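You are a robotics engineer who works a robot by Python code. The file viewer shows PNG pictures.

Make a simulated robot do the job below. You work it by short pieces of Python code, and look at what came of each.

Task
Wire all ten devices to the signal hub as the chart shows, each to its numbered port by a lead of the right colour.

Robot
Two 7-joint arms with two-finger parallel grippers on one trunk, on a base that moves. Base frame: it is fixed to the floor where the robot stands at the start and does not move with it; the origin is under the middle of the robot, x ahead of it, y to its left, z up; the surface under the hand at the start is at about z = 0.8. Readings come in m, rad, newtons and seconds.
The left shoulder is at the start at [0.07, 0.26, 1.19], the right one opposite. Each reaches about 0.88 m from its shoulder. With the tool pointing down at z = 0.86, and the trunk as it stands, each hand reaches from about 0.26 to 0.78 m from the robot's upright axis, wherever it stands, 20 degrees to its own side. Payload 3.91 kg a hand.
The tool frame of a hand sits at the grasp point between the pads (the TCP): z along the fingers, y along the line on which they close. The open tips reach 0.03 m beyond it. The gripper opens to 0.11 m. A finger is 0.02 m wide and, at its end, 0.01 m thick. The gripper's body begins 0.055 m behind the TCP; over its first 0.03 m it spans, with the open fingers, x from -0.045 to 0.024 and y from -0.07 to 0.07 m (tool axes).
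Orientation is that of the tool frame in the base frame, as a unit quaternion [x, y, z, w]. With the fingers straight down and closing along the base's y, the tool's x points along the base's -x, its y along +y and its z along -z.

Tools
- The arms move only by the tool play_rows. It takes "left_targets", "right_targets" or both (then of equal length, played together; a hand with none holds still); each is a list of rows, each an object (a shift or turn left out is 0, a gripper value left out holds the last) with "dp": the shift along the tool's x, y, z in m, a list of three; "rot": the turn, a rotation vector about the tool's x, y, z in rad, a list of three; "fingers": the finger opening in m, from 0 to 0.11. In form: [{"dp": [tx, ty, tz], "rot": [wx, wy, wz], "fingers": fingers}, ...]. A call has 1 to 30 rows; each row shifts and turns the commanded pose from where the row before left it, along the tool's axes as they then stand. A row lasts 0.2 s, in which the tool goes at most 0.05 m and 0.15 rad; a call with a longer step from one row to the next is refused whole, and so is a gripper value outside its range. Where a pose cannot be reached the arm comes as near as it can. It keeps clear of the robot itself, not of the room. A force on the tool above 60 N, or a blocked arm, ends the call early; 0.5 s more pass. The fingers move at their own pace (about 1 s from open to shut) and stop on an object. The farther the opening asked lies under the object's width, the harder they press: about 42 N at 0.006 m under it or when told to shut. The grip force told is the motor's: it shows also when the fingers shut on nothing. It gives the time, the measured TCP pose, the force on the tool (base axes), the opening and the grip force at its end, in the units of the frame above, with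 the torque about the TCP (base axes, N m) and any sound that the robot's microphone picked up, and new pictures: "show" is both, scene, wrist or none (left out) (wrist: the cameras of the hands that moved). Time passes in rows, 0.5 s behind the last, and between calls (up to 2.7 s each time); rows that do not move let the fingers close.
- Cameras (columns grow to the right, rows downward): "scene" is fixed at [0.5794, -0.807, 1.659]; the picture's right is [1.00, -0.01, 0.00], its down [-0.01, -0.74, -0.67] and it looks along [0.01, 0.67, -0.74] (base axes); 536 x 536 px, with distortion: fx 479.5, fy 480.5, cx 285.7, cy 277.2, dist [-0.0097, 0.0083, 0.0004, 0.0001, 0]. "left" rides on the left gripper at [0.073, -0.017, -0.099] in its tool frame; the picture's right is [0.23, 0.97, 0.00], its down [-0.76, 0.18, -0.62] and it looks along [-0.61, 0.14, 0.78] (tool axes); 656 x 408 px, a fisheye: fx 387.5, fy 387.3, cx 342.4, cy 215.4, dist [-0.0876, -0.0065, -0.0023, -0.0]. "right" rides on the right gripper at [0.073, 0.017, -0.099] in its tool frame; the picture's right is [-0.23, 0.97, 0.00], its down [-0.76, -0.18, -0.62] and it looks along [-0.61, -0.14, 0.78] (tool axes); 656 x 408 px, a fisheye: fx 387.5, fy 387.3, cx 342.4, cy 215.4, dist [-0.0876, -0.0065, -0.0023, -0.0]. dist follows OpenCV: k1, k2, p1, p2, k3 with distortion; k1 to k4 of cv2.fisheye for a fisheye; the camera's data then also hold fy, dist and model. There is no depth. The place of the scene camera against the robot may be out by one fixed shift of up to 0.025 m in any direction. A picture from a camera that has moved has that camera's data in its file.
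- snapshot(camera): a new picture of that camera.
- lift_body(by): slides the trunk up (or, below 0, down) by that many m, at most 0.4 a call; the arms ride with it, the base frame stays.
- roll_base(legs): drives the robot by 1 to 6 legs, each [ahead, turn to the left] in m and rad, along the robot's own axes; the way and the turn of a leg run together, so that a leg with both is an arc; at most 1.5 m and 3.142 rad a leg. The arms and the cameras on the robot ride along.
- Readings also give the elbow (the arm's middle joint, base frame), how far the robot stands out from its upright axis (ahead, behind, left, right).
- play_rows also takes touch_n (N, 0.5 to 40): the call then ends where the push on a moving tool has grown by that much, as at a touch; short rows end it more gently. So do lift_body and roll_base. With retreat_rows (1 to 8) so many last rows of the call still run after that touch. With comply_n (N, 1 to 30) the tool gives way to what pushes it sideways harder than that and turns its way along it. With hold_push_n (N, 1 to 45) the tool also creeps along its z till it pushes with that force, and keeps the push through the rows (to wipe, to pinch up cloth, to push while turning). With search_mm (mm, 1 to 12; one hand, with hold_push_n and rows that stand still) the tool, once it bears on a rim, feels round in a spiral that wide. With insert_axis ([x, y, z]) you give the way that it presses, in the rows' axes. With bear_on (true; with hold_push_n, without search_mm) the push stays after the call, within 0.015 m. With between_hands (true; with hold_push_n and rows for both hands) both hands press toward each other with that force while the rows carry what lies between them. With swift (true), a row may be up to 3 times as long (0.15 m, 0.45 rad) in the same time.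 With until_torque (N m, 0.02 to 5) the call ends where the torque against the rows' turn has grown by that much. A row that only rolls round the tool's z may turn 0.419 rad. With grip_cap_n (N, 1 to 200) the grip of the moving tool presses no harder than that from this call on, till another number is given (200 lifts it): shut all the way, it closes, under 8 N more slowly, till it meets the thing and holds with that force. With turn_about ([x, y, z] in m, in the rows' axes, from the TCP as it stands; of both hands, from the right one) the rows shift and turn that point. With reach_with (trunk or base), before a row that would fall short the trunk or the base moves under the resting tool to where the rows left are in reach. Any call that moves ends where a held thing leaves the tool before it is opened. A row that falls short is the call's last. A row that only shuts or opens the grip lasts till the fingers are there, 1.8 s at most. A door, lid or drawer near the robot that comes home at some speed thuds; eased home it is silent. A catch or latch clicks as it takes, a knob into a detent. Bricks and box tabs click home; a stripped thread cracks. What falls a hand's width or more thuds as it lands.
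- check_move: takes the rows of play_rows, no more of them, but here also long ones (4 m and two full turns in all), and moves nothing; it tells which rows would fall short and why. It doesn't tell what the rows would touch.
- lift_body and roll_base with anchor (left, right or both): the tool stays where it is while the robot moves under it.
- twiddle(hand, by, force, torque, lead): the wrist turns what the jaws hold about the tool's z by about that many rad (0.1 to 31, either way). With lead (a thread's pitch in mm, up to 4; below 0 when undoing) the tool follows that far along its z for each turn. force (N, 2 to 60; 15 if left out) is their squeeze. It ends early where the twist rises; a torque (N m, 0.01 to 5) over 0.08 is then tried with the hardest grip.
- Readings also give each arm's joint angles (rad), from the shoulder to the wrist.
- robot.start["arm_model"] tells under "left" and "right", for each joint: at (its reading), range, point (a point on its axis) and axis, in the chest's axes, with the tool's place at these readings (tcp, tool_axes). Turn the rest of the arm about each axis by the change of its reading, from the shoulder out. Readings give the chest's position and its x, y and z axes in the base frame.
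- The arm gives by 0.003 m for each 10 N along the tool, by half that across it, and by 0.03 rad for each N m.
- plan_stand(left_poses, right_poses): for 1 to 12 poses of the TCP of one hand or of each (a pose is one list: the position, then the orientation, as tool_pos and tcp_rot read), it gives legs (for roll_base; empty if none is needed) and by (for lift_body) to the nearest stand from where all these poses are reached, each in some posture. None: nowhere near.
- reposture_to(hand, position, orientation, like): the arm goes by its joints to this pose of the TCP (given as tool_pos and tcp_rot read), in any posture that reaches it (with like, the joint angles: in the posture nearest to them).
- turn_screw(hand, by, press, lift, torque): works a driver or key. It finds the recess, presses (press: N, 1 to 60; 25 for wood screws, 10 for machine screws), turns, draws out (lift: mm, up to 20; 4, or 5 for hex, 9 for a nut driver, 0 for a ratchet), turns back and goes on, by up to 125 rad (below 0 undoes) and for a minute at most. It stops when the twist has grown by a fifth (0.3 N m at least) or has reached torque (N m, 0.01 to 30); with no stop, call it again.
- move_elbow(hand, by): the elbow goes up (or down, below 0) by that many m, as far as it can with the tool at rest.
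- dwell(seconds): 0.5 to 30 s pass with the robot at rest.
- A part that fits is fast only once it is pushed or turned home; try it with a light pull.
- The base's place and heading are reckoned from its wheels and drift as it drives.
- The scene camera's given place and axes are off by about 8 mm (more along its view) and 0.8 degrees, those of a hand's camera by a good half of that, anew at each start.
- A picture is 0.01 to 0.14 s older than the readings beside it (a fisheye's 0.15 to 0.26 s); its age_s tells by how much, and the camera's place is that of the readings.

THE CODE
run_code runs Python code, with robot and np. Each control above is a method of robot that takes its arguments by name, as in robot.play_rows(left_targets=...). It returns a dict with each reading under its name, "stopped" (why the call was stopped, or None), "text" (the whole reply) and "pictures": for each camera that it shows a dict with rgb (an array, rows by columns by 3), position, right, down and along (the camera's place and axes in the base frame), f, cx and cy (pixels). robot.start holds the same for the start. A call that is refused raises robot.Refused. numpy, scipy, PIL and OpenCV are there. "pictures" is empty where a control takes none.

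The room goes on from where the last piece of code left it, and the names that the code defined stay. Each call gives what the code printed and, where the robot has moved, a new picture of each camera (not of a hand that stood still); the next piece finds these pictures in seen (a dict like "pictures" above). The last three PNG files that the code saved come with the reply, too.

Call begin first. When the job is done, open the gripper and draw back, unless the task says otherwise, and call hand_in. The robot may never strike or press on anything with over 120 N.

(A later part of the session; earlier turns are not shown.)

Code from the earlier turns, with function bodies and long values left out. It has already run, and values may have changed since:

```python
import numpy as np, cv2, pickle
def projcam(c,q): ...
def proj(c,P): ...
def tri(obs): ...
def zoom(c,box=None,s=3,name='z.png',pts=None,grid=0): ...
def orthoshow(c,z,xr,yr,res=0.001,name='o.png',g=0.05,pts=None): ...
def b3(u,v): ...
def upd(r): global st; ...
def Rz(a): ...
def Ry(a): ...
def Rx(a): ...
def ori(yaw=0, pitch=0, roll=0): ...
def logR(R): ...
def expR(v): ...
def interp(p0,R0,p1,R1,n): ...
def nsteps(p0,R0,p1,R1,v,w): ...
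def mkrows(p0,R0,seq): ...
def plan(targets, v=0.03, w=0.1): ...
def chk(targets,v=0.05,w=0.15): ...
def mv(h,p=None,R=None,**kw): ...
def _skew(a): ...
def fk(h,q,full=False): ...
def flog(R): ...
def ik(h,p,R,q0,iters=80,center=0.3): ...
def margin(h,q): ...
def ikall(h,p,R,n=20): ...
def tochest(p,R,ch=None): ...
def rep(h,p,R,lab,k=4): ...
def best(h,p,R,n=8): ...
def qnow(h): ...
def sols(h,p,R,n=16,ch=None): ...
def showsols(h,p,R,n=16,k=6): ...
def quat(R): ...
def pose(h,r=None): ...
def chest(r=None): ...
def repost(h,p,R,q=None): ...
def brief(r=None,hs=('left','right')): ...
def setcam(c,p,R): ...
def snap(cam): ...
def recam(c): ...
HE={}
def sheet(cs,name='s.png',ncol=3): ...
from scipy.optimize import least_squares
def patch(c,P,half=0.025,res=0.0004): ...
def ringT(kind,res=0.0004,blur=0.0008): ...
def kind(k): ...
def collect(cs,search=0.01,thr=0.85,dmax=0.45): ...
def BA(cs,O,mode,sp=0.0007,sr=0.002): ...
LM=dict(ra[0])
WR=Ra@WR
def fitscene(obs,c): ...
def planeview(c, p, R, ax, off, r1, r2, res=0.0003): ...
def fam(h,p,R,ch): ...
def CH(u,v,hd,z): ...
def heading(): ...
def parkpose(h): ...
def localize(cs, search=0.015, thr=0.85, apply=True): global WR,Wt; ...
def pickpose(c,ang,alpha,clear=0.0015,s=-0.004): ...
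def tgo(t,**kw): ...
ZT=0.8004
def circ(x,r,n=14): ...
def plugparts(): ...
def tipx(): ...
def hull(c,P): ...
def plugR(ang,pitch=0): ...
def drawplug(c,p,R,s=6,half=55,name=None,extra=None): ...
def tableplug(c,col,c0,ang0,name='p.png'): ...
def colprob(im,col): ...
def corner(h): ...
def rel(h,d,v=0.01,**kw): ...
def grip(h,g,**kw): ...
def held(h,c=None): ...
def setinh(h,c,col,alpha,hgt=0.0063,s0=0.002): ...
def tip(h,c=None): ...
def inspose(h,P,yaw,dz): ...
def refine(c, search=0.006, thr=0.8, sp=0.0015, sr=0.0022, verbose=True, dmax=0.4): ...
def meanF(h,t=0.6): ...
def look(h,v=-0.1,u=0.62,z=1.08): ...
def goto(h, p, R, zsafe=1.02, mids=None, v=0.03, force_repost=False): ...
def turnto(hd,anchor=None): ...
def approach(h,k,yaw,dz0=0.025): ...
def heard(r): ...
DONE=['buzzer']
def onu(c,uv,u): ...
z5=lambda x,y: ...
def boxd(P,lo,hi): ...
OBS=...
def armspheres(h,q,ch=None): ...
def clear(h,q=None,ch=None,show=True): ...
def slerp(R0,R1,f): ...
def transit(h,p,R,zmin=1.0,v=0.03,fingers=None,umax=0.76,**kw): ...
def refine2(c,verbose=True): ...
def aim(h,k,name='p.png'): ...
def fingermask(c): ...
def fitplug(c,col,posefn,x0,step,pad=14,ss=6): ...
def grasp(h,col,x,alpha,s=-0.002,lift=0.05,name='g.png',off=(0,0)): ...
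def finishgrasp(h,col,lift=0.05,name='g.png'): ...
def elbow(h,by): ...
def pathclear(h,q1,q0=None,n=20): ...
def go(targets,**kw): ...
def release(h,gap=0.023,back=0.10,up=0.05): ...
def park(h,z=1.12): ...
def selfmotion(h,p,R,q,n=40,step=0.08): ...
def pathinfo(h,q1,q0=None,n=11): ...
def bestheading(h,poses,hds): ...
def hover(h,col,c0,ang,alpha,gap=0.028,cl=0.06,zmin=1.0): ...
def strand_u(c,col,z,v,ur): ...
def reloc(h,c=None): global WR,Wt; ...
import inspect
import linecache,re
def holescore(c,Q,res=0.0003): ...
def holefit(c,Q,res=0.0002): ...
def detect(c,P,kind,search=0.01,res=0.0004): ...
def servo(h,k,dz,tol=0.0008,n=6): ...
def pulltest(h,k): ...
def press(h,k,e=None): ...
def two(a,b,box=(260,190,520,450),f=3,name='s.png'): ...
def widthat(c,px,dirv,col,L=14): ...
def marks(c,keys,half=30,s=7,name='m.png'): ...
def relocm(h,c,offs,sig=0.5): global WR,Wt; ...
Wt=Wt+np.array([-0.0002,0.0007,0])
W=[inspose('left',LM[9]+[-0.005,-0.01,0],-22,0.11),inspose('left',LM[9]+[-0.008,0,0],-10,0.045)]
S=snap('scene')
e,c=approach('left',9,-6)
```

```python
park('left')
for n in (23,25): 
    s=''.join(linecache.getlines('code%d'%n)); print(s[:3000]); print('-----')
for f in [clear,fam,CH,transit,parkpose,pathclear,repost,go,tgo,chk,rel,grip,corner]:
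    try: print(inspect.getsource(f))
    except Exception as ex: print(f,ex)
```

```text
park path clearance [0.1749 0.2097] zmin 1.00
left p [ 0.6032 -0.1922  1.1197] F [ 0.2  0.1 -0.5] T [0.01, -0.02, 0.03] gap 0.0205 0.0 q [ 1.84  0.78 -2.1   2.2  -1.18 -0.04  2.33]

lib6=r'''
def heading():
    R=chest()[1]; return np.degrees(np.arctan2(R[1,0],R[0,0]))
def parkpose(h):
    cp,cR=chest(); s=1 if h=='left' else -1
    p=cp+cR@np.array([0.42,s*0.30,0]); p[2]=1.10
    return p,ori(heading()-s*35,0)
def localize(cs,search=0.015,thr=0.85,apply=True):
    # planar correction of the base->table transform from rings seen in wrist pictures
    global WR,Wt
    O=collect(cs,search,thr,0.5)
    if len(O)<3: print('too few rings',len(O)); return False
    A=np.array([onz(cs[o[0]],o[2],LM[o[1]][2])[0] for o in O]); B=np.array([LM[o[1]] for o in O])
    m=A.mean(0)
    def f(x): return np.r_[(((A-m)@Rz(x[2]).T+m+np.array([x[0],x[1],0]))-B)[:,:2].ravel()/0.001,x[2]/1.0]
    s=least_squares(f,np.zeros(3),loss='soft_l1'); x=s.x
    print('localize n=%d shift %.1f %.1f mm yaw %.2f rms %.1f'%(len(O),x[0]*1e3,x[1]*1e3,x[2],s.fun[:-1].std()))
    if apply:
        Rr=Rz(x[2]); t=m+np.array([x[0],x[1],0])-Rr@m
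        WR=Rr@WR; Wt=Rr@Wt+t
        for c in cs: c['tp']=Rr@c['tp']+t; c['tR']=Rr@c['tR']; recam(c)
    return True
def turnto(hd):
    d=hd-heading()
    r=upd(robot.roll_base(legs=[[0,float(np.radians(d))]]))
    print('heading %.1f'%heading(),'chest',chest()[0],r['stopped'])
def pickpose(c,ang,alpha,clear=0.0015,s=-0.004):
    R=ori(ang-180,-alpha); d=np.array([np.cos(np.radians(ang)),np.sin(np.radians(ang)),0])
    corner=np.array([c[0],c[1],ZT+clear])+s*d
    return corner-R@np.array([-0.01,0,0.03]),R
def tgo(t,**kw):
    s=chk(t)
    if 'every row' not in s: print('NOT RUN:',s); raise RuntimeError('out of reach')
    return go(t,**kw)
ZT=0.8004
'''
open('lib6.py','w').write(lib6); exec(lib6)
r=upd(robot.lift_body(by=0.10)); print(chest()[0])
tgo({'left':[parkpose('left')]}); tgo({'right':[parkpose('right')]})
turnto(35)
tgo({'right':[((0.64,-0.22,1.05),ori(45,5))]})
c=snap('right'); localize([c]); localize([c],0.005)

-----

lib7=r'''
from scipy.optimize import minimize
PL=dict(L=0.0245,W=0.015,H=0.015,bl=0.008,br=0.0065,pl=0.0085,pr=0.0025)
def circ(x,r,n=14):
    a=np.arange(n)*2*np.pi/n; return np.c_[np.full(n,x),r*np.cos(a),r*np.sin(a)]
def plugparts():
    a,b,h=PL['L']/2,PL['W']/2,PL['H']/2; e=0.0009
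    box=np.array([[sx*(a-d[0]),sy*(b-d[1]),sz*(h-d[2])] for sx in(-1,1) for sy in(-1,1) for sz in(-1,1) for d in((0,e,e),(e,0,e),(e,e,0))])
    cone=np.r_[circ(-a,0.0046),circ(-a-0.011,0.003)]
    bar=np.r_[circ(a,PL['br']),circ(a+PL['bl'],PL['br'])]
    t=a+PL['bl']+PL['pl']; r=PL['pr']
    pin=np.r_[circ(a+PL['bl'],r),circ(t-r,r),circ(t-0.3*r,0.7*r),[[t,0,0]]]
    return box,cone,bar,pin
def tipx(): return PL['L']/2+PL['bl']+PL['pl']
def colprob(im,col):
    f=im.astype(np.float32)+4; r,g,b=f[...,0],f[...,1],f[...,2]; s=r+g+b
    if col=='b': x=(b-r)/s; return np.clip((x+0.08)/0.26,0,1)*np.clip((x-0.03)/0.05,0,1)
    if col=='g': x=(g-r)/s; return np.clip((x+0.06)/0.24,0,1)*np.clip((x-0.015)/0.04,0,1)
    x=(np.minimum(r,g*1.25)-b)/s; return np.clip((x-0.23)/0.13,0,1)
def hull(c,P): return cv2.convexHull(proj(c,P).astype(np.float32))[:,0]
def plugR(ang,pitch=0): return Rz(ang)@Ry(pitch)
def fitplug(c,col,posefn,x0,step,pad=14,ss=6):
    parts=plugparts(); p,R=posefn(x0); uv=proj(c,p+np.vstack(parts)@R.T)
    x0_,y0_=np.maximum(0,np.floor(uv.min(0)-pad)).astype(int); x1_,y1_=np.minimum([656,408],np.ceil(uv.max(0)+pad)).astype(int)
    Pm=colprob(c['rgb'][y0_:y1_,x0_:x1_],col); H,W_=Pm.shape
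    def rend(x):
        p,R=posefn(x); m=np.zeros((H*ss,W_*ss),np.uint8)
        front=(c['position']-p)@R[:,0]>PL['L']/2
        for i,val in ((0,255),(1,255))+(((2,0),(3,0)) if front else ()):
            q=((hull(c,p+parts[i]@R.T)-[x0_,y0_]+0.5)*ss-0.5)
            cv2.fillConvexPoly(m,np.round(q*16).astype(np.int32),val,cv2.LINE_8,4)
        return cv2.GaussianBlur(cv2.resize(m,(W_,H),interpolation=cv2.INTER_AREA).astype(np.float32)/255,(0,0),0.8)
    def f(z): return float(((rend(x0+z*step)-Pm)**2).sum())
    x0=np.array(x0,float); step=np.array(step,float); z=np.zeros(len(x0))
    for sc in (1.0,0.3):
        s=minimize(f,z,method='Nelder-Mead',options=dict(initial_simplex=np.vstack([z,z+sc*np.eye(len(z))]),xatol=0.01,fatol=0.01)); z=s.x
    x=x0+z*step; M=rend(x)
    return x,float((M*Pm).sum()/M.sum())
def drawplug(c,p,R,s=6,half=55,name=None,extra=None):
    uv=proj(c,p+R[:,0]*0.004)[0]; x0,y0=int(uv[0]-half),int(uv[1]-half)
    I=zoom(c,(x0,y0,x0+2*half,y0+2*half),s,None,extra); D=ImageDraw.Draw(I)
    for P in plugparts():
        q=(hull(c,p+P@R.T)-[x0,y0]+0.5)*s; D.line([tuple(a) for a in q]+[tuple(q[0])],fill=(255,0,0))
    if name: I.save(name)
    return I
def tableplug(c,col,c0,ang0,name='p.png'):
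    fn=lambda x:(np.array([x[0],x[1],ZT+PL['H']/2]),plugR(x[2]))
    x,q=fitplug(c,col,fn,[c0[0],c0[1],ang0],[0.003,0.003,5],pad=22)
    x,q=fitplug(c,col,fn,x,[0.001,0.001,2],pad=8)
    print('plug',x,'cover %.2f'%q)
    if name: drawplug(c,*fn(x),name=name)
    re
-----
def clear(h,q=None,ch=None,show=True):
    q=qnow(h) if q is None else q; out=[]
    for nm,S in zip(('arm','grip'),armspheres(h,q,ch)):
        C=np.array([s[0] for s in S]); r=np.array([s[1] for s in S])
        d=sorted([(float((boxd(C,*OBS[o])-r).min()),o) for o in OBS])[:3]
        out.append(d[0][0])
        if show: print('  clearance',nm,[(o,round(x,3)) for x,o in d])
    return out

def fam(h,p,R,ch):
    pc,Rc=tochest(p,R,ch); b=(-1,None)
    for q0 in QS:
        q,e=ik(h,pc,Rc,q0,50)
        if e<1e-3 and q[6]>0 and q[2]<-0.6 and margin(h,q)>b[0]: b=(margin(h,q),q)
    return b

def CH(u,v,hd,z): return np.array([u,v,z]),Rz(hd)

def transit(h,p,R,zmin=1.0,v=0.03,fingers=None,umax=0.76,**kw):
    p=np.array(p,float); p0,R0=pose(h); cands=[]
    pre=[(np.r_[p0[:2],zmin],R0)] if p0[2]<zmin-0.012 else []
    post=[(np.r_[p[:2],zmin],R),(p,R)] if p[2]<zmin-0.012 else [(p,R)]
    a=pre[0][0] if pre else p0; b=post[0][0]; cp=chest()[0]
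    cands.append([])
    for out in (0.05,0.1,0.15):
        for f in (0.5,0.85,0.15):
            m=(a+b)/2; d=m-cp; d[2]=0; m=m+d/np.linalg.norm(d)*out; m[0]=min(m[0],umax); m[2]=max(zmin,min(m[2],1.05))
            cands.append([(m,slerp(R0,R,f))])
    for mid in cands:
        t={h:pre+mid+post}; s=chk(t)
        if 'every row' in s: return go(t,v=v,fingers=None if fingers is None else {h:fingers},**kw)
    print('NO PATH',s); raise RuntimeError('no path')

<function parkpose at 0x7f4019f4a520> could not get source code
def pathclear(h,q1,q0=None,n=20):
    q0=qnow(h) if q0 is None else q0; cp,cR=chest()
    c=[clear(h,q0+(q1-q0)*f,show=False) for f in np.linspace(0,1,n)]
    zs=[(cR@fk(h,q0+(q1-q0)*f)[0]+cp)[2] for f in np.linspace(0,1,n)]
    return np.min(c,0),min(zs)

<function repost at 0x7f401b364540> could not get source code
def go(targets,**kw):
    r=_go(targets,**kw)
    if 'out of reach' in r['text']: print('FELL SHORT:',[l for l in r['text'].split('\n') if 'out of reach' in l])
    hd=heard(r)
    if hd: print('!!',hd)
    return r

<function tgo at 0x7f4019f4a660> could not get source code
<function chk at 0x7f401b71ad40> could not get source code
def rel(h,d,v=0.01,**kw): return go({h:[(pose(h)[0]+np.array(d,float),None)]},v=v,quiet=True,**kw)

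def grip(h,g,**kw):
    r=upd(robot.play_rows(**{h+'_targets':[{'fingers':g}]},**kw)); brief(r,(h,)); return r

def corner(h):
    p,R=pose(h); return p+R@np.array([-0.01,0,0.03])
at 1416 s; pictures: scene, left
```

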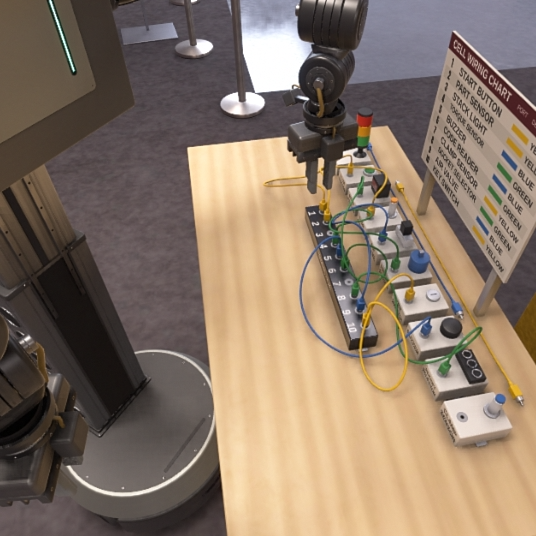

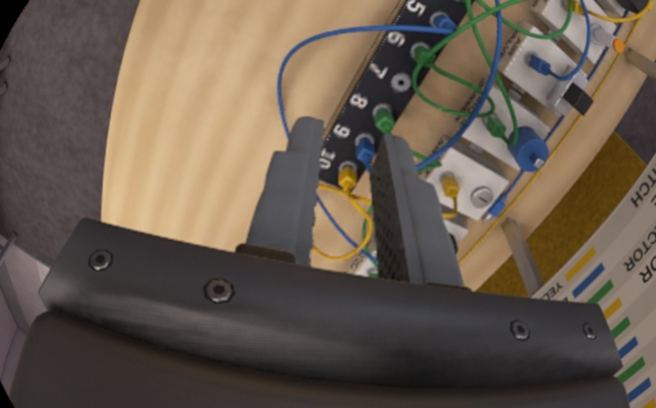

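```python
print(OBS)
def vpose(c,yaw,pitch=0,clear=0.002):
    R=ori(yaw,pitch); return np.array([c[0],c[1],ZT+clear])-R@np.array([0,0,0.03]),R
PA=vpose((0.927,-0.52),90)
for u,v in ((0.24,-0.14),(0.28,-0.14),(0.24,-0.25),(0.28,-0.25)):
  for hd in (-15,0,15):
    out=[]
    for z in (1.41,1.30):
        ch=CH(u,v,hd,z); m,q=fam('right',*PA,ch)
        out.append((z,round(m,2),None if q is None else (np.round(q,2).tolist(),np.round(clear('right',q,ch,False),3).tolist())))
    print(u,v,hd,out)
```

```text
{'chart': ((0.927, -0.37, 0.943), (0.96, 0.065, 1.26)), 'postL': ((0.936, -0.012, 0.8), (0.956, 0.012, 0.96)), 'postR': ((0.936, -0.342, 0.8), (0.956, -0.318, 0.96)), 'lamp': ((0.828, 0.23, 0.84), (0.868, 0.272, 0.975)), 'tops': ((0.828, -0.58, 0.84), (0.868, 0.095, 0.886)), 'devs': ((0.768, -0.6, 0.8), (0.87, 0.285, 0.84)), 'hub': ((0.638, -0.366, 0.8), (0.699, 0.05, 0.84)), 'table': ((0.35, -1.6, 0.7), (1.0, 0.43, 0.8)), 'scenecam': ((np.float64(0.3693993346816475), np.float64(-0.9144933472173551), np.float64(1.604066226686015)), (np.float64(0.44939933468164744), np.float64(-0.834493347217355), np.float64(1.6840662266860151)))}
0.24 -0.14 -15 [(1.41, -1, None), (1.3, -1, None)]
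0.24 -0.14 0 [(1.41, -1, None), (1.3, -1, None)]
0.24 -0.14 15 [(1.41, -1, None), (1.3, 0.41, ([1.36, 0.71, -2.16, 0.79, -0.9, 0.35, 0.51], [0.042, -0.0]))]
0.28 -0.14 -15 [(1.41, -1, None), (1.3, -1, None)]
0.28 -0.14 0 [(1.41, -1, None), (1.3, 0.4, ([1.31, 0.29, -2.12, 0.44, -1.04, 0.42, 0.34], [0.042, -0.0]))]
0.28 -0.14 15 [(1.41, 0.44, ([1.02, 0.61, -1.85, 0.48, -0.87, 0.27, 0.3], [0.042, -0.0])), (1.3, 0.43, ([1.4, 0.85, -2.14, 1.09, -0.89, 0.19, 0.61], [0.042, -0.0]))]
0.24 -0.25 -15 [(1.41, -1, None), (1.3, -1, None)]
0.24 -0.25 0 [(1.41, -1, None), (1.3, -1, None)]
0.24 -0.25 15 [(1.41, 0.16, ([1.09, 0.31, -2.41, 0.32, -0.64, 0.62, 0.8], [0.042, -0.0])), (1.3, 0.43, ([1.39, 0.59, -2.14, 0.93, -0.93, 0.25, 0.73], [0.042, -0.0]))]
0.28 -0.25 -15 [(1.41, -1, None), (1.3, -1, None)]
0.28 -0.25 0 [(1.41, -1, None), (1.3, 0.4, ([1.37, 0.2, -2.17, 0.68, -0.99, 0.33, 0.64], [0.042, -0.0]))]
0.28 -0.25 15 [(1.41, 0.53, ([1.05, 0.53, -1.76, 0.68, -0.94, 0.05, 0.47], [0.042, -0.0])), (1.3, 0.44, ([1.42, 0.69, -2.13, 1.2, -0.91, 0.11, 0.84], [0.042, -0.0]))]
at 1416 s; pictures: none, as the robot has not moved
```

```python
def track(h,q0,W,ch,n=8,show=True):
    q=np.array(q0,float); cp,cR=ch; p0,R0=fk(h,q); p0=cR@p0+cp; R0=cR@R0; worst=9
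    for p,R in W:
        p=np.array(p,float); cl=[9,9]
        for f in np.linspace(0,1,n+1)[1:]:
            pc,Rc=tochest(p0+(p-p0)*f,slerp(R0,R,f),ch); q,e=ik(h,pc,Rc,q,50); worst=min(worst,margin(h,q) if e<1e-3 else -1)
            cl=np.minimum(cl,clear(h,q,ch,False))
        if show: print(np.round(p,2),'m %.2f'%margin(h,q),'e %.3f'%e,np.round(q,2),'cl',np.round(cl,3))
        p0,R0=p,R
    return worst,q
for hd in (15,25):
    ch=CH(0.28,-0.25,hd,1.41); m,q=fam('right',*PA,ch); print(hd,m,q)
    W=[((0.925,-0.56,1.0),ori(90,0)),((0.92,-0.62,1.2),ori(90,0)),((0.90,-0.66,1.48),ori(90,0)),((0.70,-0.66,1.48),ori(90,0))]
    track('right',q,W,ch)
    W=[((0.925,-0.56,1.0),ori(90,0)),((0.92,-0.62,1.2),Ry(-25)@ori(90,0)),((0.90,-0.66,1.48),Ry(-60)@ori(90,0)),((0.70,-0.66,1.48),Ry(-60)@ori(90,0))]
    track('right',q,W,ch)
print((Ry(-60)@ori(90,0))[:,2])
```

```text
15 0.5303713059605957 [ 1.052   0.5309 -1.7648  0.6777 -0.9357  0.0545  0.4716]
[ 0.92 -0.56  1.  ] m 0.40 e 0.000 [ 1.49  0.84 -2.02  1.3  -1.07  0.08  0.76] cl [0.057 0.02 ]
[ 0.92 -0.62  1.2 ] m 0.17 e 0.000 [ 2.1   0.94 -2.32  1.46 -1.29  0.33  0.71] cl [0.124 0.151]
[ 0.9  -0.66  1.48] m 0.02 e 0.087 [ 2.72  0.83 -2.55  1.38 -1.45  0.59  0.57] cl [0.122 0.211]
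[ 0.7  -0.66  1.48] m 0.02 e 0.131 [ 2.95  0.82 -2.55  2.09 -1.45  0.76  1.12] cl [0.056 0.297]
[ 0.92 -0.56  1.  ] m 0.40 e 0.000 [ 1.49  0.84 -2.02  1.3  -1.07  0.08  0.76] cl [0.057 0.02 ]
[ 0.92 -0.62  1.2 ] m 0.32 e 0.000 [ 2.1   1.22 -2.17  1.86 -1.15 -0.19  0.85] cl [0.129 0.151]
[ 0.9  -0.66  1.48] m 0.02 e 0.000 [ 2.71  1.39 -1.97  2.04 -1.44 -0.29  0.79] cl [0.072 0.212]
[ 0.7  -0.66  1.48] m 0.02 e 0.018 [ 0.91  2.55 -0.5   2.49 -0.62  0.09  0.95] cl [-0.049  0.16 ]
25 0.5807564604621192 [ 0.9484  0.8432 -1.6544  0.9805 -0.8853 -0.0427  0.5766]
[ 0.92 -0.56  1.  ] m 0.36 e 0.000 [ 1.41  1.15 -1.88  1.46 -1.11 -0.02  0.76] cl [0.057 0.02 ]
[ 0.92 -0.62  1.2 ] m 0.02 e 0.000 [ 2.32  1.25 -2.41  1.59 -1.45  0.21  0.69] cl [0.129 0.151]
[ 0.9  -0.66  1.48] m 0.02 e 0.192 [ 2.83  1.03 -2.55  1.35 -1.45  0.49  0.58] cl [0.139 0.208]
[ 0.7  -0.66  1.48] m 0.02 e 0.257 [ 2.95  0.72 -2.55  2.49 -1.45  0.78  1.6 ] cl [0.14  0.229]
[ 0.92 -0.56  1.  ] m 0.36 e 0.000 [ 1.41  1.15 -1.88  1.46 -1.11 -0.02  0.76] cl [0.057 0.02 ]
[ 0.92 -0.62  1.2 ] m 0.08 e 0.000 [ 2.23  1.56 -2.1   1.96 -1.39 -0.26  0.8 ] cl [0.134 0.151]
[ 0.9  -0.66  1.48] m 0.38 e 0.000 [ 0.79  2.12 -0.37  2.14 -0.99 -0.15  0.82] cl [-0.019  0.212]
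[ 0.7  -0.66  1.48] m 0.02 e 0.018 [ 1.29  2.55 -0.48  2.49 -1.02  0.26  0.88] cl [-0.028  0.159]
[ 0.866  0.    -0.5  ]
at 1416 s; pictures: none, as the robot has not moved
```

```python
RNG={h:np.array(robot.start['arm_model'][h]['range']) for h in ('left','right')}
def world(h,q,ch):
    p,R=fk(h,q); return ch[1]@p+ch[0],ch[1]@R
def bestq(h,p,ch,q0,xdir=None,wq=0.15,wx=0.3,cmin=0.16):
    lo,hi=RNG[h][:,0]+0.3,RNG[h][:,1]-0.3
    def f(q):
        P,R=world(h,q,ch); cl=clear(h,q,ch,False)
        r=[(P-p)/0.003,wq*(q-q0),[max(0,cmin-cl[0])*40],[max(0,0.10-cl[1])*20]]
        if xdir is not None: r.append(wx*(R[:,0]-xdir))
        return np.concatenate(r)
    s=least_squares(f,np.clip(q0,lo+1e-3,hi-1e-3),bounds=(lo,hi)); return s.x
ch=CH(0.28,-0.14,15,1.41); m,qA=fam('right',*PA,ch); print(m,qA)
for (u,hd) in ((0.28,15),(0.14,15),(0.14,5)):
    ch=CH(u,-0.14-(0.28-u)*0.27,hd,1.41); q=qA.copy(); print('base',u,hd)
    for p in [(0.925,-0.58,1.08),(0.92,-0.64,1.28),(0.91,-0.69,1.46),(0.72,-0.68,1.46),(0.58,-0.52,1.46)]:
        q=bestq('right',np.array(p),ch,q,np.array([0,-1,0.]),wq=0.4); P,R=world('right',q,ch)
        print(np.round(P,2),np.round(q,2),'z',np.round(R[:,2],2),'x',np.round(R[:,0],2),np.round(clear('right',q,ch,False),2))
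```

```text
0.4448515345908531 [ 1.0246  0.6065 -1.8516  0.4798 -0.8736  0.2689  0.2999]
base 0.28 15
[ 0.93 -0.58  1.08] [ 1.5   1.12 -1.84  0.98 -1.17  0.59  0.26] z [ 0.03  0.43 -0.9 ] x [-0.07 -0.9  -0.43] [0.22 0.19]
[ 0.92 -0.64  1.28] [ 1.77  1.5  -1.6   1.18 -1.17  0.71  0.15] z [ 0.45  0.66 -0.6 ] x [ 0.18 -0.73 -0.66] [0.16 0.29]
[ 0.91 -0.69  1.46] [ 1.74  1.48 -1.29  0.78 -1.17  1.32 -0.09] z [0.52 0.85 0.11] x [ 0.65 -0.31 -0.69] [0.16 0.38]
[ 0.72 -0.68  1.46] [ 2.01  1.88 -1.56  1.31 -1.11  1.69 -0.28] z [0.16 0.94 0.31] x [ 0.92 -0.03 -0.39] [0.16 0.27]
[ 0.58 -0.52  1.46] [ 2.36  2.02 -1.64  2.06 -0.84  1.71 -0.34] z [-0.43  0.9   0.01] x [0.88 0.42 0.23] [0.16 0.27]
base 0.14 15
[ 0.93 -0.58  1.08] [ 1.49  0.72 -1.84  0.5  -1.08  0.3   0.24] z [ 0.25  0.08 -0.96] x [-0.08 -0.99 -0.1 ] [0.16 0.17]
[ 0.92 -0.64  1.28] [ 1.9   1.   -1.88  0.73 -1.17  0.43  0.17] z [ 0.46  0.29 -0.84] x [ 0.02 -0.95 -0.31] [0.17 0.26]
[ 0.91 -0.69  1.46] [ 1.72  1.11 -1.35  0.33 -0.83  1.3  -0.09] z [0.64 0.76 0.14] x [ 0.68 -0.47 -0.56] [0.16 0.37]
[ 0.72 -0.68  1.46] [ 0.74  1.4  -0.29  0.92 -1.17  1.71 -0.35] z [0.13 0.88 0.46] x [ 0.91  0.08 -0.41] [0.16 0.28]
[ 0.58 -0.52  1.46] [ 0.41  1.42  0.06  1.69 -1.17  1.71 -0.33] z [-0.51  0.85  0.17] x [ 0.78  0.53 -0.33] [0.16 0.29]
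base 0.14 5
[ 0.93 -0.58  1.08] [ 1.46  0.55 -1.79  0.52 -0.88  0.26  0.25] z [ 0.42  0.13 -0.9 ] x [-0.03 -0.99 -0.15] [0.19 0.17]
[ 0.92 -0.64  1.28] [ 1.81  0.67 -1.82  0.58 -1.14  0.29  0.18] z [ 0.49  0.11 -0.86] x [-0.05 -0.99 -0.16] [0.19 0.24]
[ 0.91 -0.69  1.46] [ 1.6   0.87 -1.12  0.33 -0.69  1.15 -0.09] z [0.69 0.7  0.2 ] x [ 0.68 -0.53 -0.5 ] [0.16 0.36]
[ 0.72 -0.68  1.46] [ 1.22  1.18 -0.84  0.89 -0.61  1.7  -0.31] z [0.07 0.92 0.39] x [ 1.   -0.07 -0.02] [0.16 0.27]
[ 0.58 -0.52  1.46] [ 1.12  1.24 -0.77  1.63 -0.57  1.69 -0.45] z [-0.53  0.84  0.14] x [0.84 0.48 0.26] [0.16 0.28]
at 1416 s; pictures: none, as the robot has not moved
```

```python
turnto(60); turnto(140)
cl=snap('left'); cr=snap('right')
orthoshow(cl,0.0,(-1.6,0.6),(-1.3,1.3),0.003,'o1.png'); orthoshow(cr,0.0,(-1.6,0.6),(-1.3,1.3),0.003,'o2.png')
turnto(60); turnto(15); c=reloc('right')
```

```text
heading 57.3 chest [ 0.0904 -0.1381  1.415 ] None
heading 138.3 chest [ 0.0903 -0.1377  1.4146] None
heading 57.6 chest [ 0.0898 -0.1379  1.4146] None
heading 15.2 chest [ 0.0883 -0.1363  1.4138] None
reloc: too few rings 1
at 1431 s; pictures: scene, right, left, o1.png, o2.png
```

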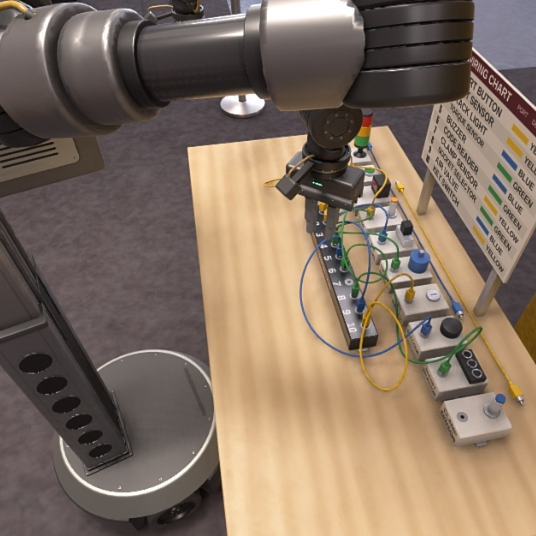

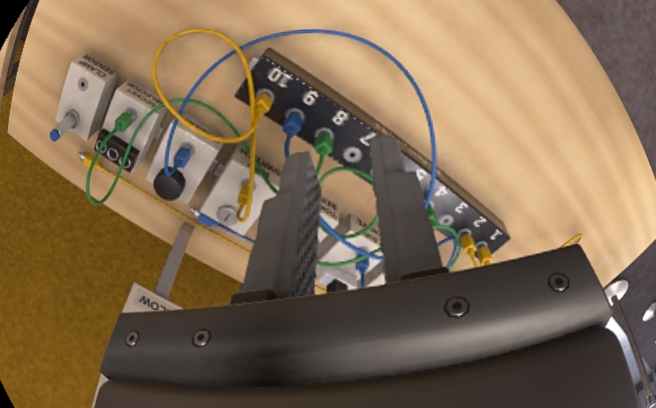

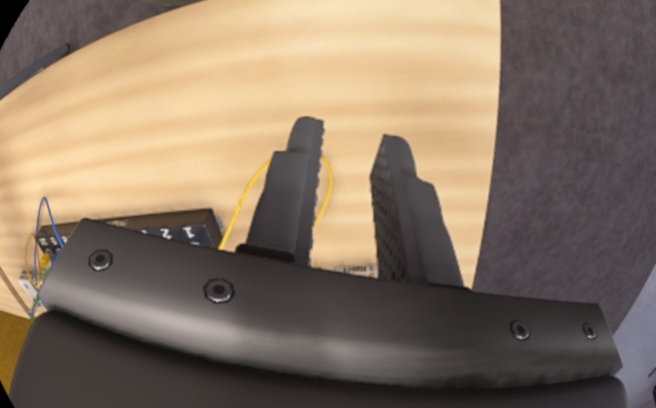

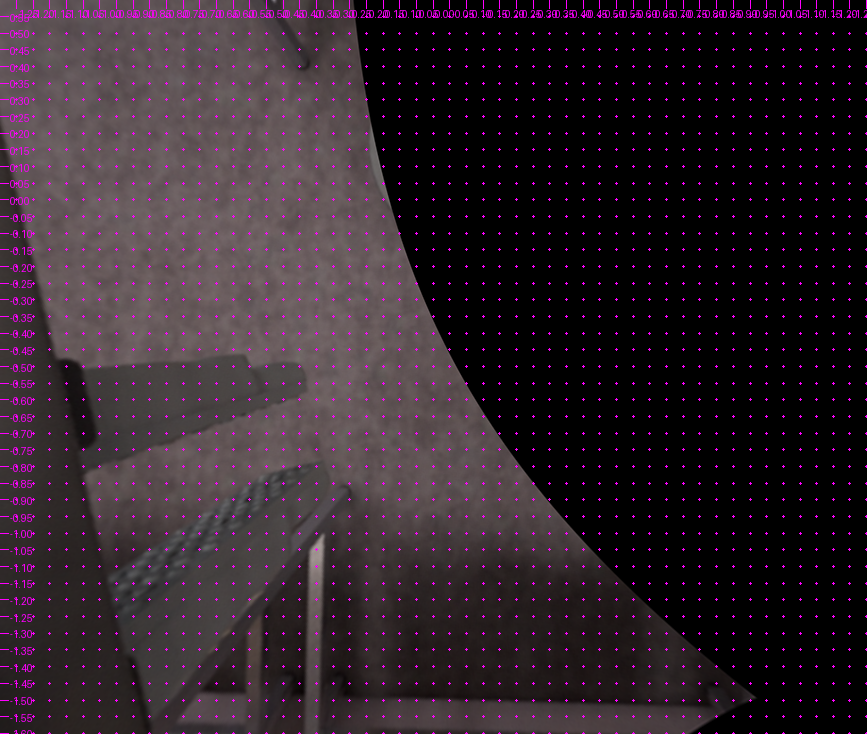

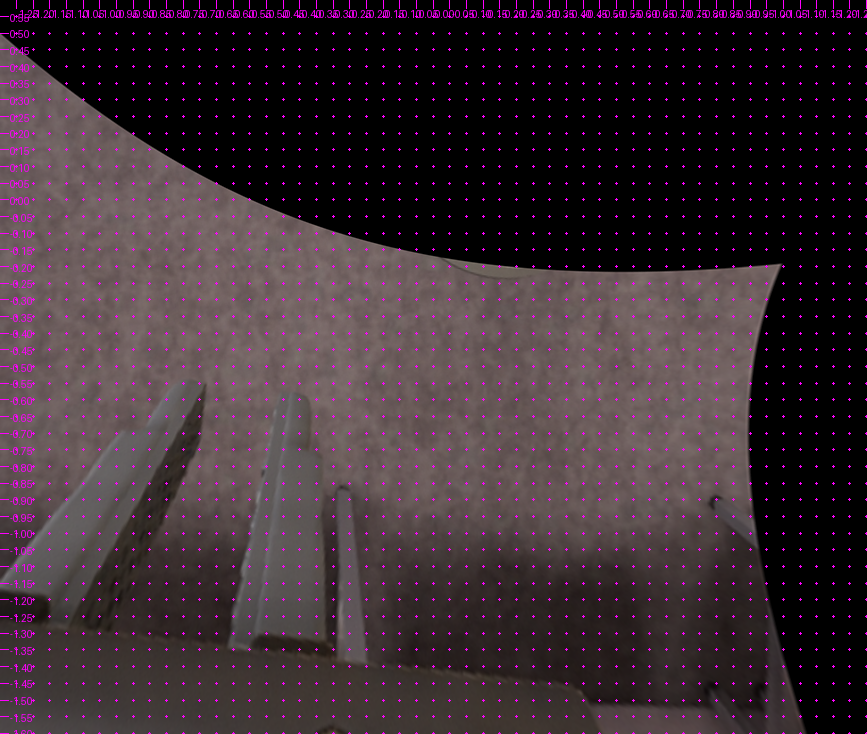

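```python
for hd in (0,15,20):
    for h in ('left','right'): print(hd,h,np.round(clear(h,qnow(h),CH(0.28,-0.14,hd,1.414),False),3))
ch=CH(0.28,-0.14,18,1.38); m,qA=fam('right',*PA,ch); print(m,qA)
w,q=track('right',qA,[((0.92,-0.55,0.95),ori(90,0)),((0.90,-0.60,1.10),ori(75,15))],ch)
ch2=CH(0.10,-0.16,5,1.42)
q=fam('right',np.array((0.90,-0.60,1.10)),ori(75,15),ch2)[1]; print(q)
w,q=track('right',q,[((0.88,-0.62,1.25),ori(50,45)),((0.85,-0.62,1.42),ori(25,75))],ch2)
ch3=CH(-0.22,-0.19,5,1.42); print(world('right',q,ch3)[0],clear('right',q,ch3))
w,q=track('right',q,[((0.44,-0.35,1.40),ori(35,70)),((0.42,-0.12,1.36),ori(50,65)),((0.44,-0.20,1.22),ori(65,45)),((0.47,-0.45,1.05),ori(85,10)),((0.47,-0.62,0.90),ori(90,0)),vpose((0.47,-0.66),90)],ch3)
```

```text
0 left [0.19  0.196]
0 right [0.182 0.187]
15 left [0.295 0.264]
15 right [0.111 0.103]
20 left [0.32  0.289]
20 right [0.098 0.088]
0.5328120343678474 [ 1.0396  0.8176 -1.7163  0.7897 -0.9333  0.0998  0.3468]
[ 0.92 -0.55  0.95] m 0.40 e 0.000 [ 1.35  1.06 -1.88  1.19 -1.07  0.08  0.48] cl [0.052 0.014]
[ 0.9 -0.6  1.1] m 0.27 e 0.000 [ 1.95  1.33 -2.19  1.34 -1.2   0.36  0.61] cl [0.117 0.135]
None
numpy/linalg/_linalg.py:2431: RuntimeWarning: invalid value encountered in det
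  r = _umath_linalg.det(a, signature=signature)
Traceback (most recent call last):
  File "code178", line 7, in <module>
    w,q=track('right',q,[((0.88,-0.62,1.25),ori(50,45)),((0.85,-0.62,1.42),ori(25,75))],ch2)
        ~~~~~^^^^^^^^^^^^^^^^^^^^^^^^^^^^^^^^^^^^^^^^^^^^^^^^^^^^^^^^^^^^^^^^^^^^^^^^^^^^^^^
  File "code175", line 6, in track
    pc,Rc=tochest(p0+(p-p0)*f,slerp(R0,R,f),ch); q,e=ik(h,pc,Rc,q,50); worst=min(worst,margin(h,q) if e<1e-3 else -1)
                              ~~~~~^^^^^^^^
  File "code45", line 2, in slerp
    def slerp(R0,R1,f): return R0@expR(logR(R0.T@R1)*f)
                                       ~~~~^^^^^^^^^
numpy.linalg.LinAlgError: SVD did not converge
at 1431 s; pictures: none, as the robot has not moved
```

```python
def btrack(h,q,segs,n=8):
    # segs: (chest u,v,hd,z),(p,R); both interpolated
    q=np.array(q,float); c0,(p0,R0)=segs[0]; c0=np.array(c0,float); p0=np.array(p0,float)
    for c1,(p,R) in segs[1:]:
        c1=np.array(c1,float); p=np.array(p,float); cl=[9,9]; wm=9; we=0
        for f in np.linspace(0,1,n+1)[1:]:
            ch=CH(*(c0+(c1-c0)*f)); q,e=ik(h,*tochest(p0+(p-p0)*f,slerp(R0,R,f),ch),q,50); wm=min(wm,margin(h,q)); we=max(we,e)
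            cl=np.minimum(cl,clear(h,q,ch,False))
        el=fk(h,q,True)[2][3]@ch[1].T+ch[0]
        print(c1,np.round(p,2),'m %.2f'%wm,'e %.3f'%we,np.round(q,2),'cl',np.round(cl,2),'elbow',np.round(el,2))
        c0,p0,R0=c1,p,R
    return q
B0=(0.28,-0.14,15,1.38); m,qA=fam('right',*PA,CH(*B0)); print(m,qA)
B1=(0.28,-0.14,15,1.42); B2=(0.145,-0.176,15,1.42); B2b=(0.145,-0.176,0,1.42); B3=(-0.20,-0.176,0,1.42)
q=btrack('right',qA,[(B0,PA),(B0,((0.92,-0.55,0.95),ori(90,0))),(B1,((0.90,-0.58,1.08),ori(75,15))),(B1,((0.88,-0.60,1.14),ori(55,35))),(B2,((0.88,-0.60,1.14),ori(55,35))),(B2b,((0.88,-0.60,1.14),ori(55,35))),
  (B2b,((0.87,-0.62,1.28),ori(40,55))),(B2b,((0.85,-0.62,1.42),ori(25,75))),(B3,((0.505,-0.62,1.42),ori(25,75))),
  (B3,((0.44,-0.35,1.40),ori(35,70))),(B3,((0.42,-0.12,1.36),ori(50,65))),(B3,((0.44,-0.20,1.22),ori(65,45))),((-0.05,-0.176,0,1.42),((0.47,-0.45,1.05),ori(85,10))),((-0.05,-0.176,0,1.42),((0.47,-0.62,0.90),ori(90,0))),((-0.05,-0.176,0,1.42),vpose((0.47,-0.66),90))])
```

```text
0.5188353466793876 [ 1.073   0.7164 -1.7594  0.6912 -0.9472  0.1353  0.3171]
[ 0.28 -0.14 15.    1.38] [ 0.92 -0.55  0.95] m 0.40 e 0.000 [ 1.39  0.97 -1.93  1.13 -1.06  0.11  0.48] cl [0.05 0.01] elbow [ 0.72 -0.6   1.33]
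[ 0.28 -0.14 15.    1.42] [ 0.9  -0.58  1.08] m 0.41 e 0.000 [ 1.66  1.22 -2.05  1.32 -1.03  0.33  0.68] cl [0.11 0.13] elbow [ 0.66 -0.67  1.42]
[ 0.28 -0.14 15.    1.42] [ 0.88 -0.6   1.14] m 0.46 e 0.000 [ 1.71  1.53 -1.93  1.53 -0.85  0.39  0.98] cl [0.16 0.19] elbow [ 0.56 -0.73  1.42]
[ 0.145 -0.176 15.     1.42 ] [ 0.88 -0.6   1.14] m 0.59 e 0.000 [ 1.63  1.11 -1.97  0.99 -0.77  0.61  0.99] cl [0.16 0.22] elbow [ 0.55 -0.67  1.42]
[ 0.145 -0.176  0.     1.42 ] [ 0.88 -0.6   1.14] m 0.46 e 0.000 [ 1.56  0.56 -2.11  0.52 -0.69  0.88  1.02] cl [0.18 0.22] elbow [ 0.55 -0.61  1.4 ]
[ 0.145 -0.176  0.     1.42 ] [ 0.87 -0.62  1.28] m 0.56 e 0.000 [ 1.63  0.96 -1.62  1.1  -0.7   0.47  1.25] cl [0.12 0.23] elbow [ 0.46 -0.73  1.43]
[ 0.145 -0.176  0.     1.42 ] [ 0.85 -0.62  1.42] m 0.80 e 0.000 [ 1.63  1.17 -1.4   1.52 -0.49  0.09  1.56] cl [0.09 0.27] elbow [ 0.39 -0.77  1.44]
[-0.2   -0.176  0.     1.42 ] [ 0.5  -0.62  1.42] m 0.97 e 0.000 [ 1.63  1.17 -1.4   1.52 -0.49  0.09  1.56] cl [0.09 0.18] elbow [ 0.05 -0.77  1.44]
[-0.2   -0.176  0.     1.42 ] [ 0.44 -0.35  1.4 ] m 0.52 e 0.000 [ 1.67  0.87 -1.42  1.99 -0.64 -0.4   1.91] cl [0.14 0.2 ] elbow [ 0.14 -0.71  1.45]
[-0.2   -0.176  0.     1.42 ] [ 0.42 -0.12  1.36] m 0.53 e 0.000 [ 1.65  0.36 -1.47  1.78 -0.65 -0.44  1.92] cl [0.22 0.44] elbow [ 0.23 -0.54  1.45]
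[-0.2   -0.176  0.     1.42 ] [ 0.44 -0.2   1.22] m 0.74 e 0.000 [ 1.58  0.43 -1.63  1.53 -0.73  0.03  1.56] cl [0.27 0.41] elbow [ 0.23 -0.56  1.42]
[-0.05  -0.176  0.     1.42 ] [ 0.47 -0.45  1.05] m 0.48 e 0.000 [ 1.58  0.7  -2.01  1.71 -0.99  0.03  1.09] cl [0.18 0.3 ] elbow [ 0.33 -0.66  1.41]
[-0.05  -0.176  0.     1.42 ] [ 0.47 -0.62  0.9 ] m 0.47 e 0.000 [ 1.29  0.74 -2.1   1.2  -0.83  0.04  0.53] cl [0.17 0.15] elbow [ 0.3  -0.67  1.32]
[-0.05  -0.176  0.     1.42 ] [ 0.47 -0.66  0.83] m 0.48 e 0.000 [ 1.1   0.64 -2.08  0.82 -0.72  0.2   0.37] cl [0.1  0.09] elbow [ 0.3  -0.64  1.26]
at 1431 s; pictures: none, as the robot has not moved
```

```python
_reloc3=reloc
def reloc(h,c=None,nmin=2):
    c=c or snap(h); O=collect([c],0.018,0.85,0.5)
    if len(O)>=3: return _reloc3(h,c)
    if len(O)<nmin: print('reloc: too few rings',len(O)); return c
    print('rings',[o[1] for o in O]); relocm(h,c,{o[1]:tuple(o[2]-proj(c,LM[o[1]])[0]) for o in O},0.3); return c
turnto(8); c=reloc('right')
r=upd(robot.roll_base(legs=[[0.19,0]],touch_n=10)); print(r['stopped'],chest()[0])
r=upd(robot.lift_body(by=-0.035)); print(chest()[0]); 
tgo({'right':[((0.74,-0.48,1.10),ori(60,0))]},v=0.025,touch_n=3)
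turnto(15); c=reloc('right'); clear('right'); clear('left')
zoom(c['rgb'][::-1,::-1],None,2,'r.png')
```

```text
heading 7.8 chest [ 0.0902 -0.1377  1.4138] None
reloc: too few rings 0
None [ 0.2742 -0.1128  1.4157]
[ 0.2724 -0.1133  1.3811]
right at [ 0.7427 -0.4835  1.0969] err 5.4 mm 0.2 deg F [-0.2, 0.4, -0.3] q [ 1.95  1.11 -2.19  2.08 -1.25  0.01  1.59]
heading 15.0 chest [ 0.2731 -0.1141  1.3833] None
reloc: too few rings 0
  clearance arm [('chart', 0.094), ('postR', 0.261), ('scenecam', 0.27)]
  clearance grip [('chart', 0.096), ('postR', 0.226), ('tops', 0.264)]
  clearance arm [('lamp', 0.276), ('chart', 0.331), ('devs', 0.352)]
  clearance grip [('lamp', 0.245), ('devs', 0.325), ('table', 0.338)]
at 1446 s; pictures: scene, right, left, r.png
```

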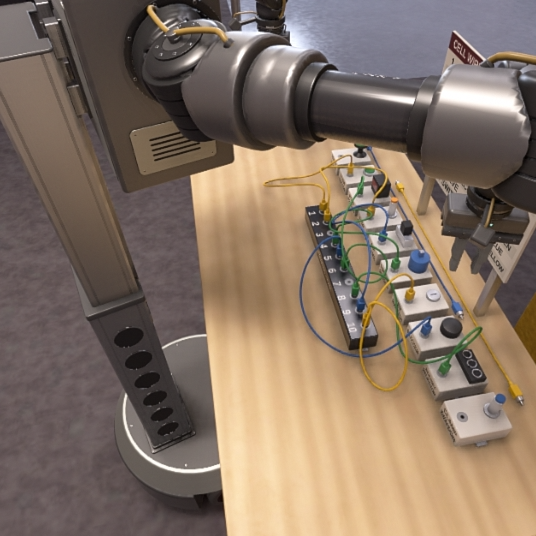

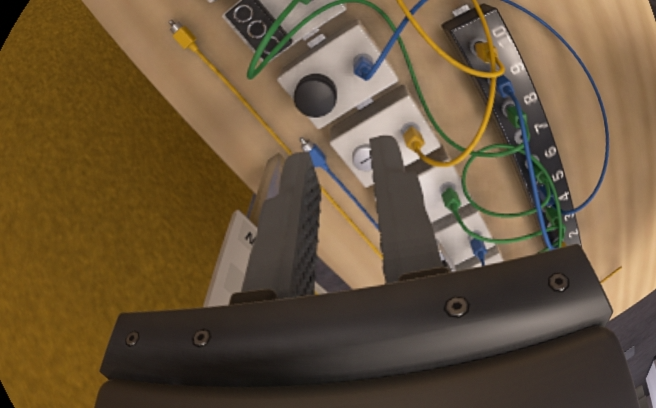

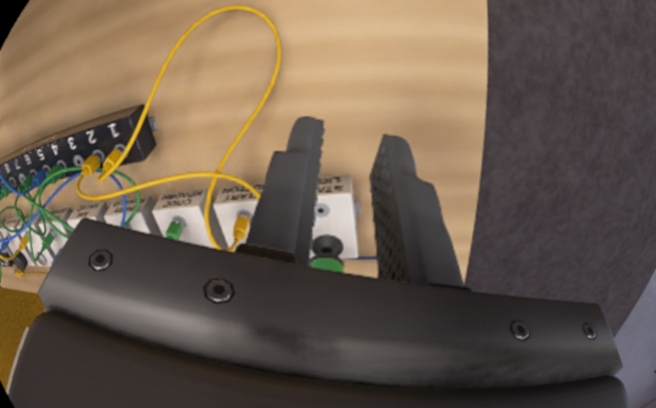

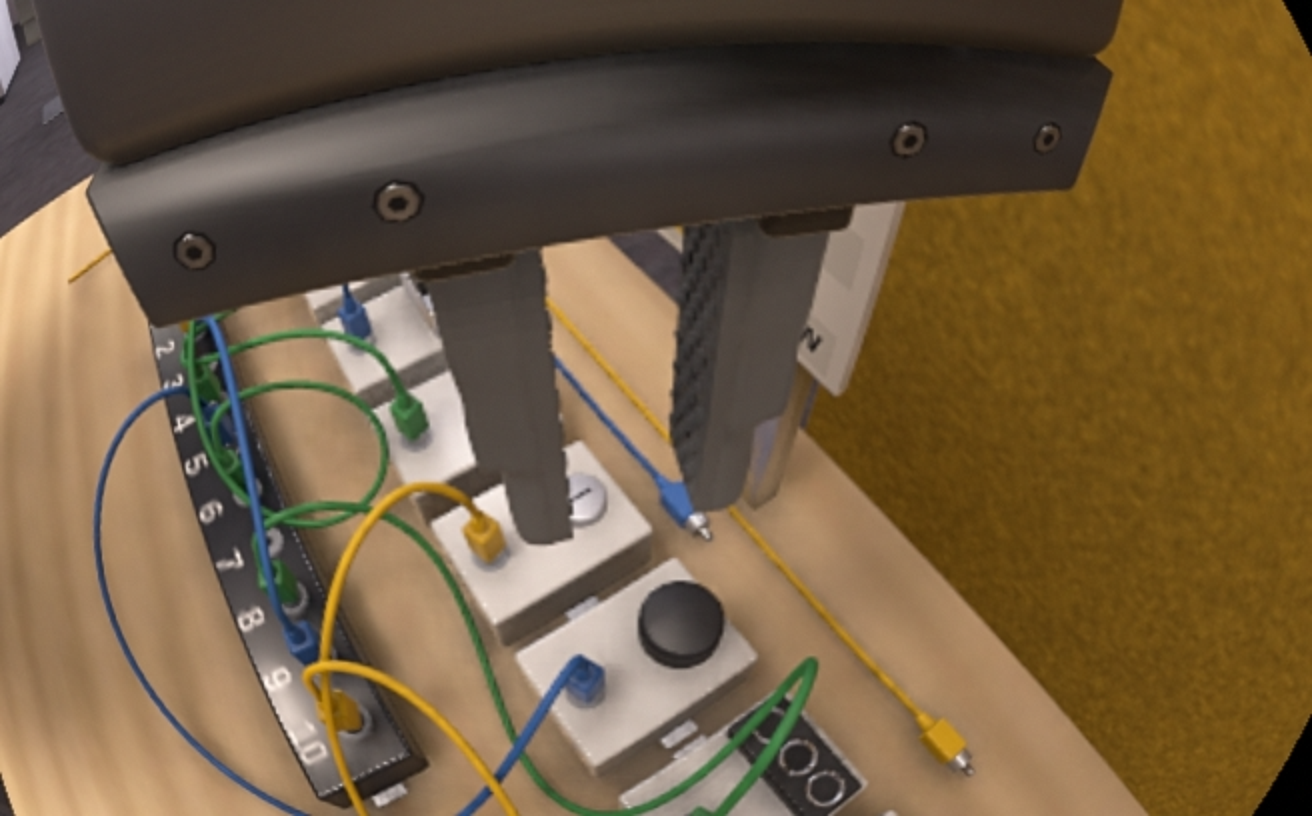

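```python
def reloc2(cs=None,search=0.025):
    global WR,Wt
    cs=cs or [snap('left'),snap('right')]
    O=[o for o in collect(cs,search,0.85,0.5) if o[1] not in DONE]
    print('rings',[(cs[o[0]]['cam'],o[1],round(o[3],2)) for o in O])
    if not O: return cs
    b=chest()[0]; n=len(cs)
    def f(x):
        Rr=Rz(x[2]); r=[x[:2]/0.008,[x[2]/1.0]]
        for i,c in enumerate(cs):
            y=x[3+6*i:9+6*i]; hp,hR=HE[c['cam']]; r+=[y[:3]/0.001,y[3:]/0.0025]
            Oi=[o for o in O if o[0]==i]
            if not Oi: continue
            L=np.array([LM[o[1]] for o in Oi]); U=np.array([o[2] for o in Oi])
            p=Rr@(c['tp']+y[:3]-b)+b+[x[0],x[1],0]; R=Rr@expR(y[3:])@c['tR']
            r.append(((projcam(c,(L-(p+R@hp))@(R@hR))-U)/0.3).ravel())
        return np.concatenate(r)
    s=least_squares(f,np.zeros(3+6*n),x_scale=np.r_[0.001,0.001,0.1,[0.001]*6*n]); x=s.x
    Rr=Rz(x[2]); t=b+[x[0],x[1],0]-Rr@b; WR=Rr@WR; Wt=Rr@Wt+t
    for c in cs:
        old=c['tp'].copy(); c['tp']=Rr@c['tp']+t; c['tR']=Rr@c['tR']; recam(c); print(c['cam'],'shift',np.round((c['tp']-old)*1e3,1))
    print('yaw %.2f cost %.1f'%(x[2],s.cost)); return cs
tgo({'right':[((0.78,-0.58,1.08),ori(75,0)),((0.84,-0.64,1.05),ori(90,0))]},v=0.02,touch_n=3); clear('right')
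cl,c=reloc2(); marks(c,['clamp','socket','buzzer']); zoom(c['rgb'][::-1,::-1],None,2,'r.png')
xA=tableplug(c,'y',(0.927,-0.52),-90)
```

```text
right at [ 0.8387 -0.6404  1.0516] err 2.1 mm 0.5 deg F [0.1, 0.6, -0.9] q [ 1.88  1.31 -2.26  1.39 -1.2   0.14  0.34]
  clearance arm [('chart', 0.211), ('scenecam', 0.232), ('tops', 0.242)]
  clearance grip [('tops', 0.222), ('chart', 0.234), ('devs', 0.265)]
rings [('left', 'stack', 0.86), ('right', 'clamp', 0.99)]
left shift [-3.2  9.6  0. ]
right shift [12.3 13.7  0. ]
yaw 0.96 cost 0.7
plug [  0.9259  -0.5201 -88.842 ] cover 0.66
at 1456 s; pictures: scene, right, m.png, r.png, p.png
```

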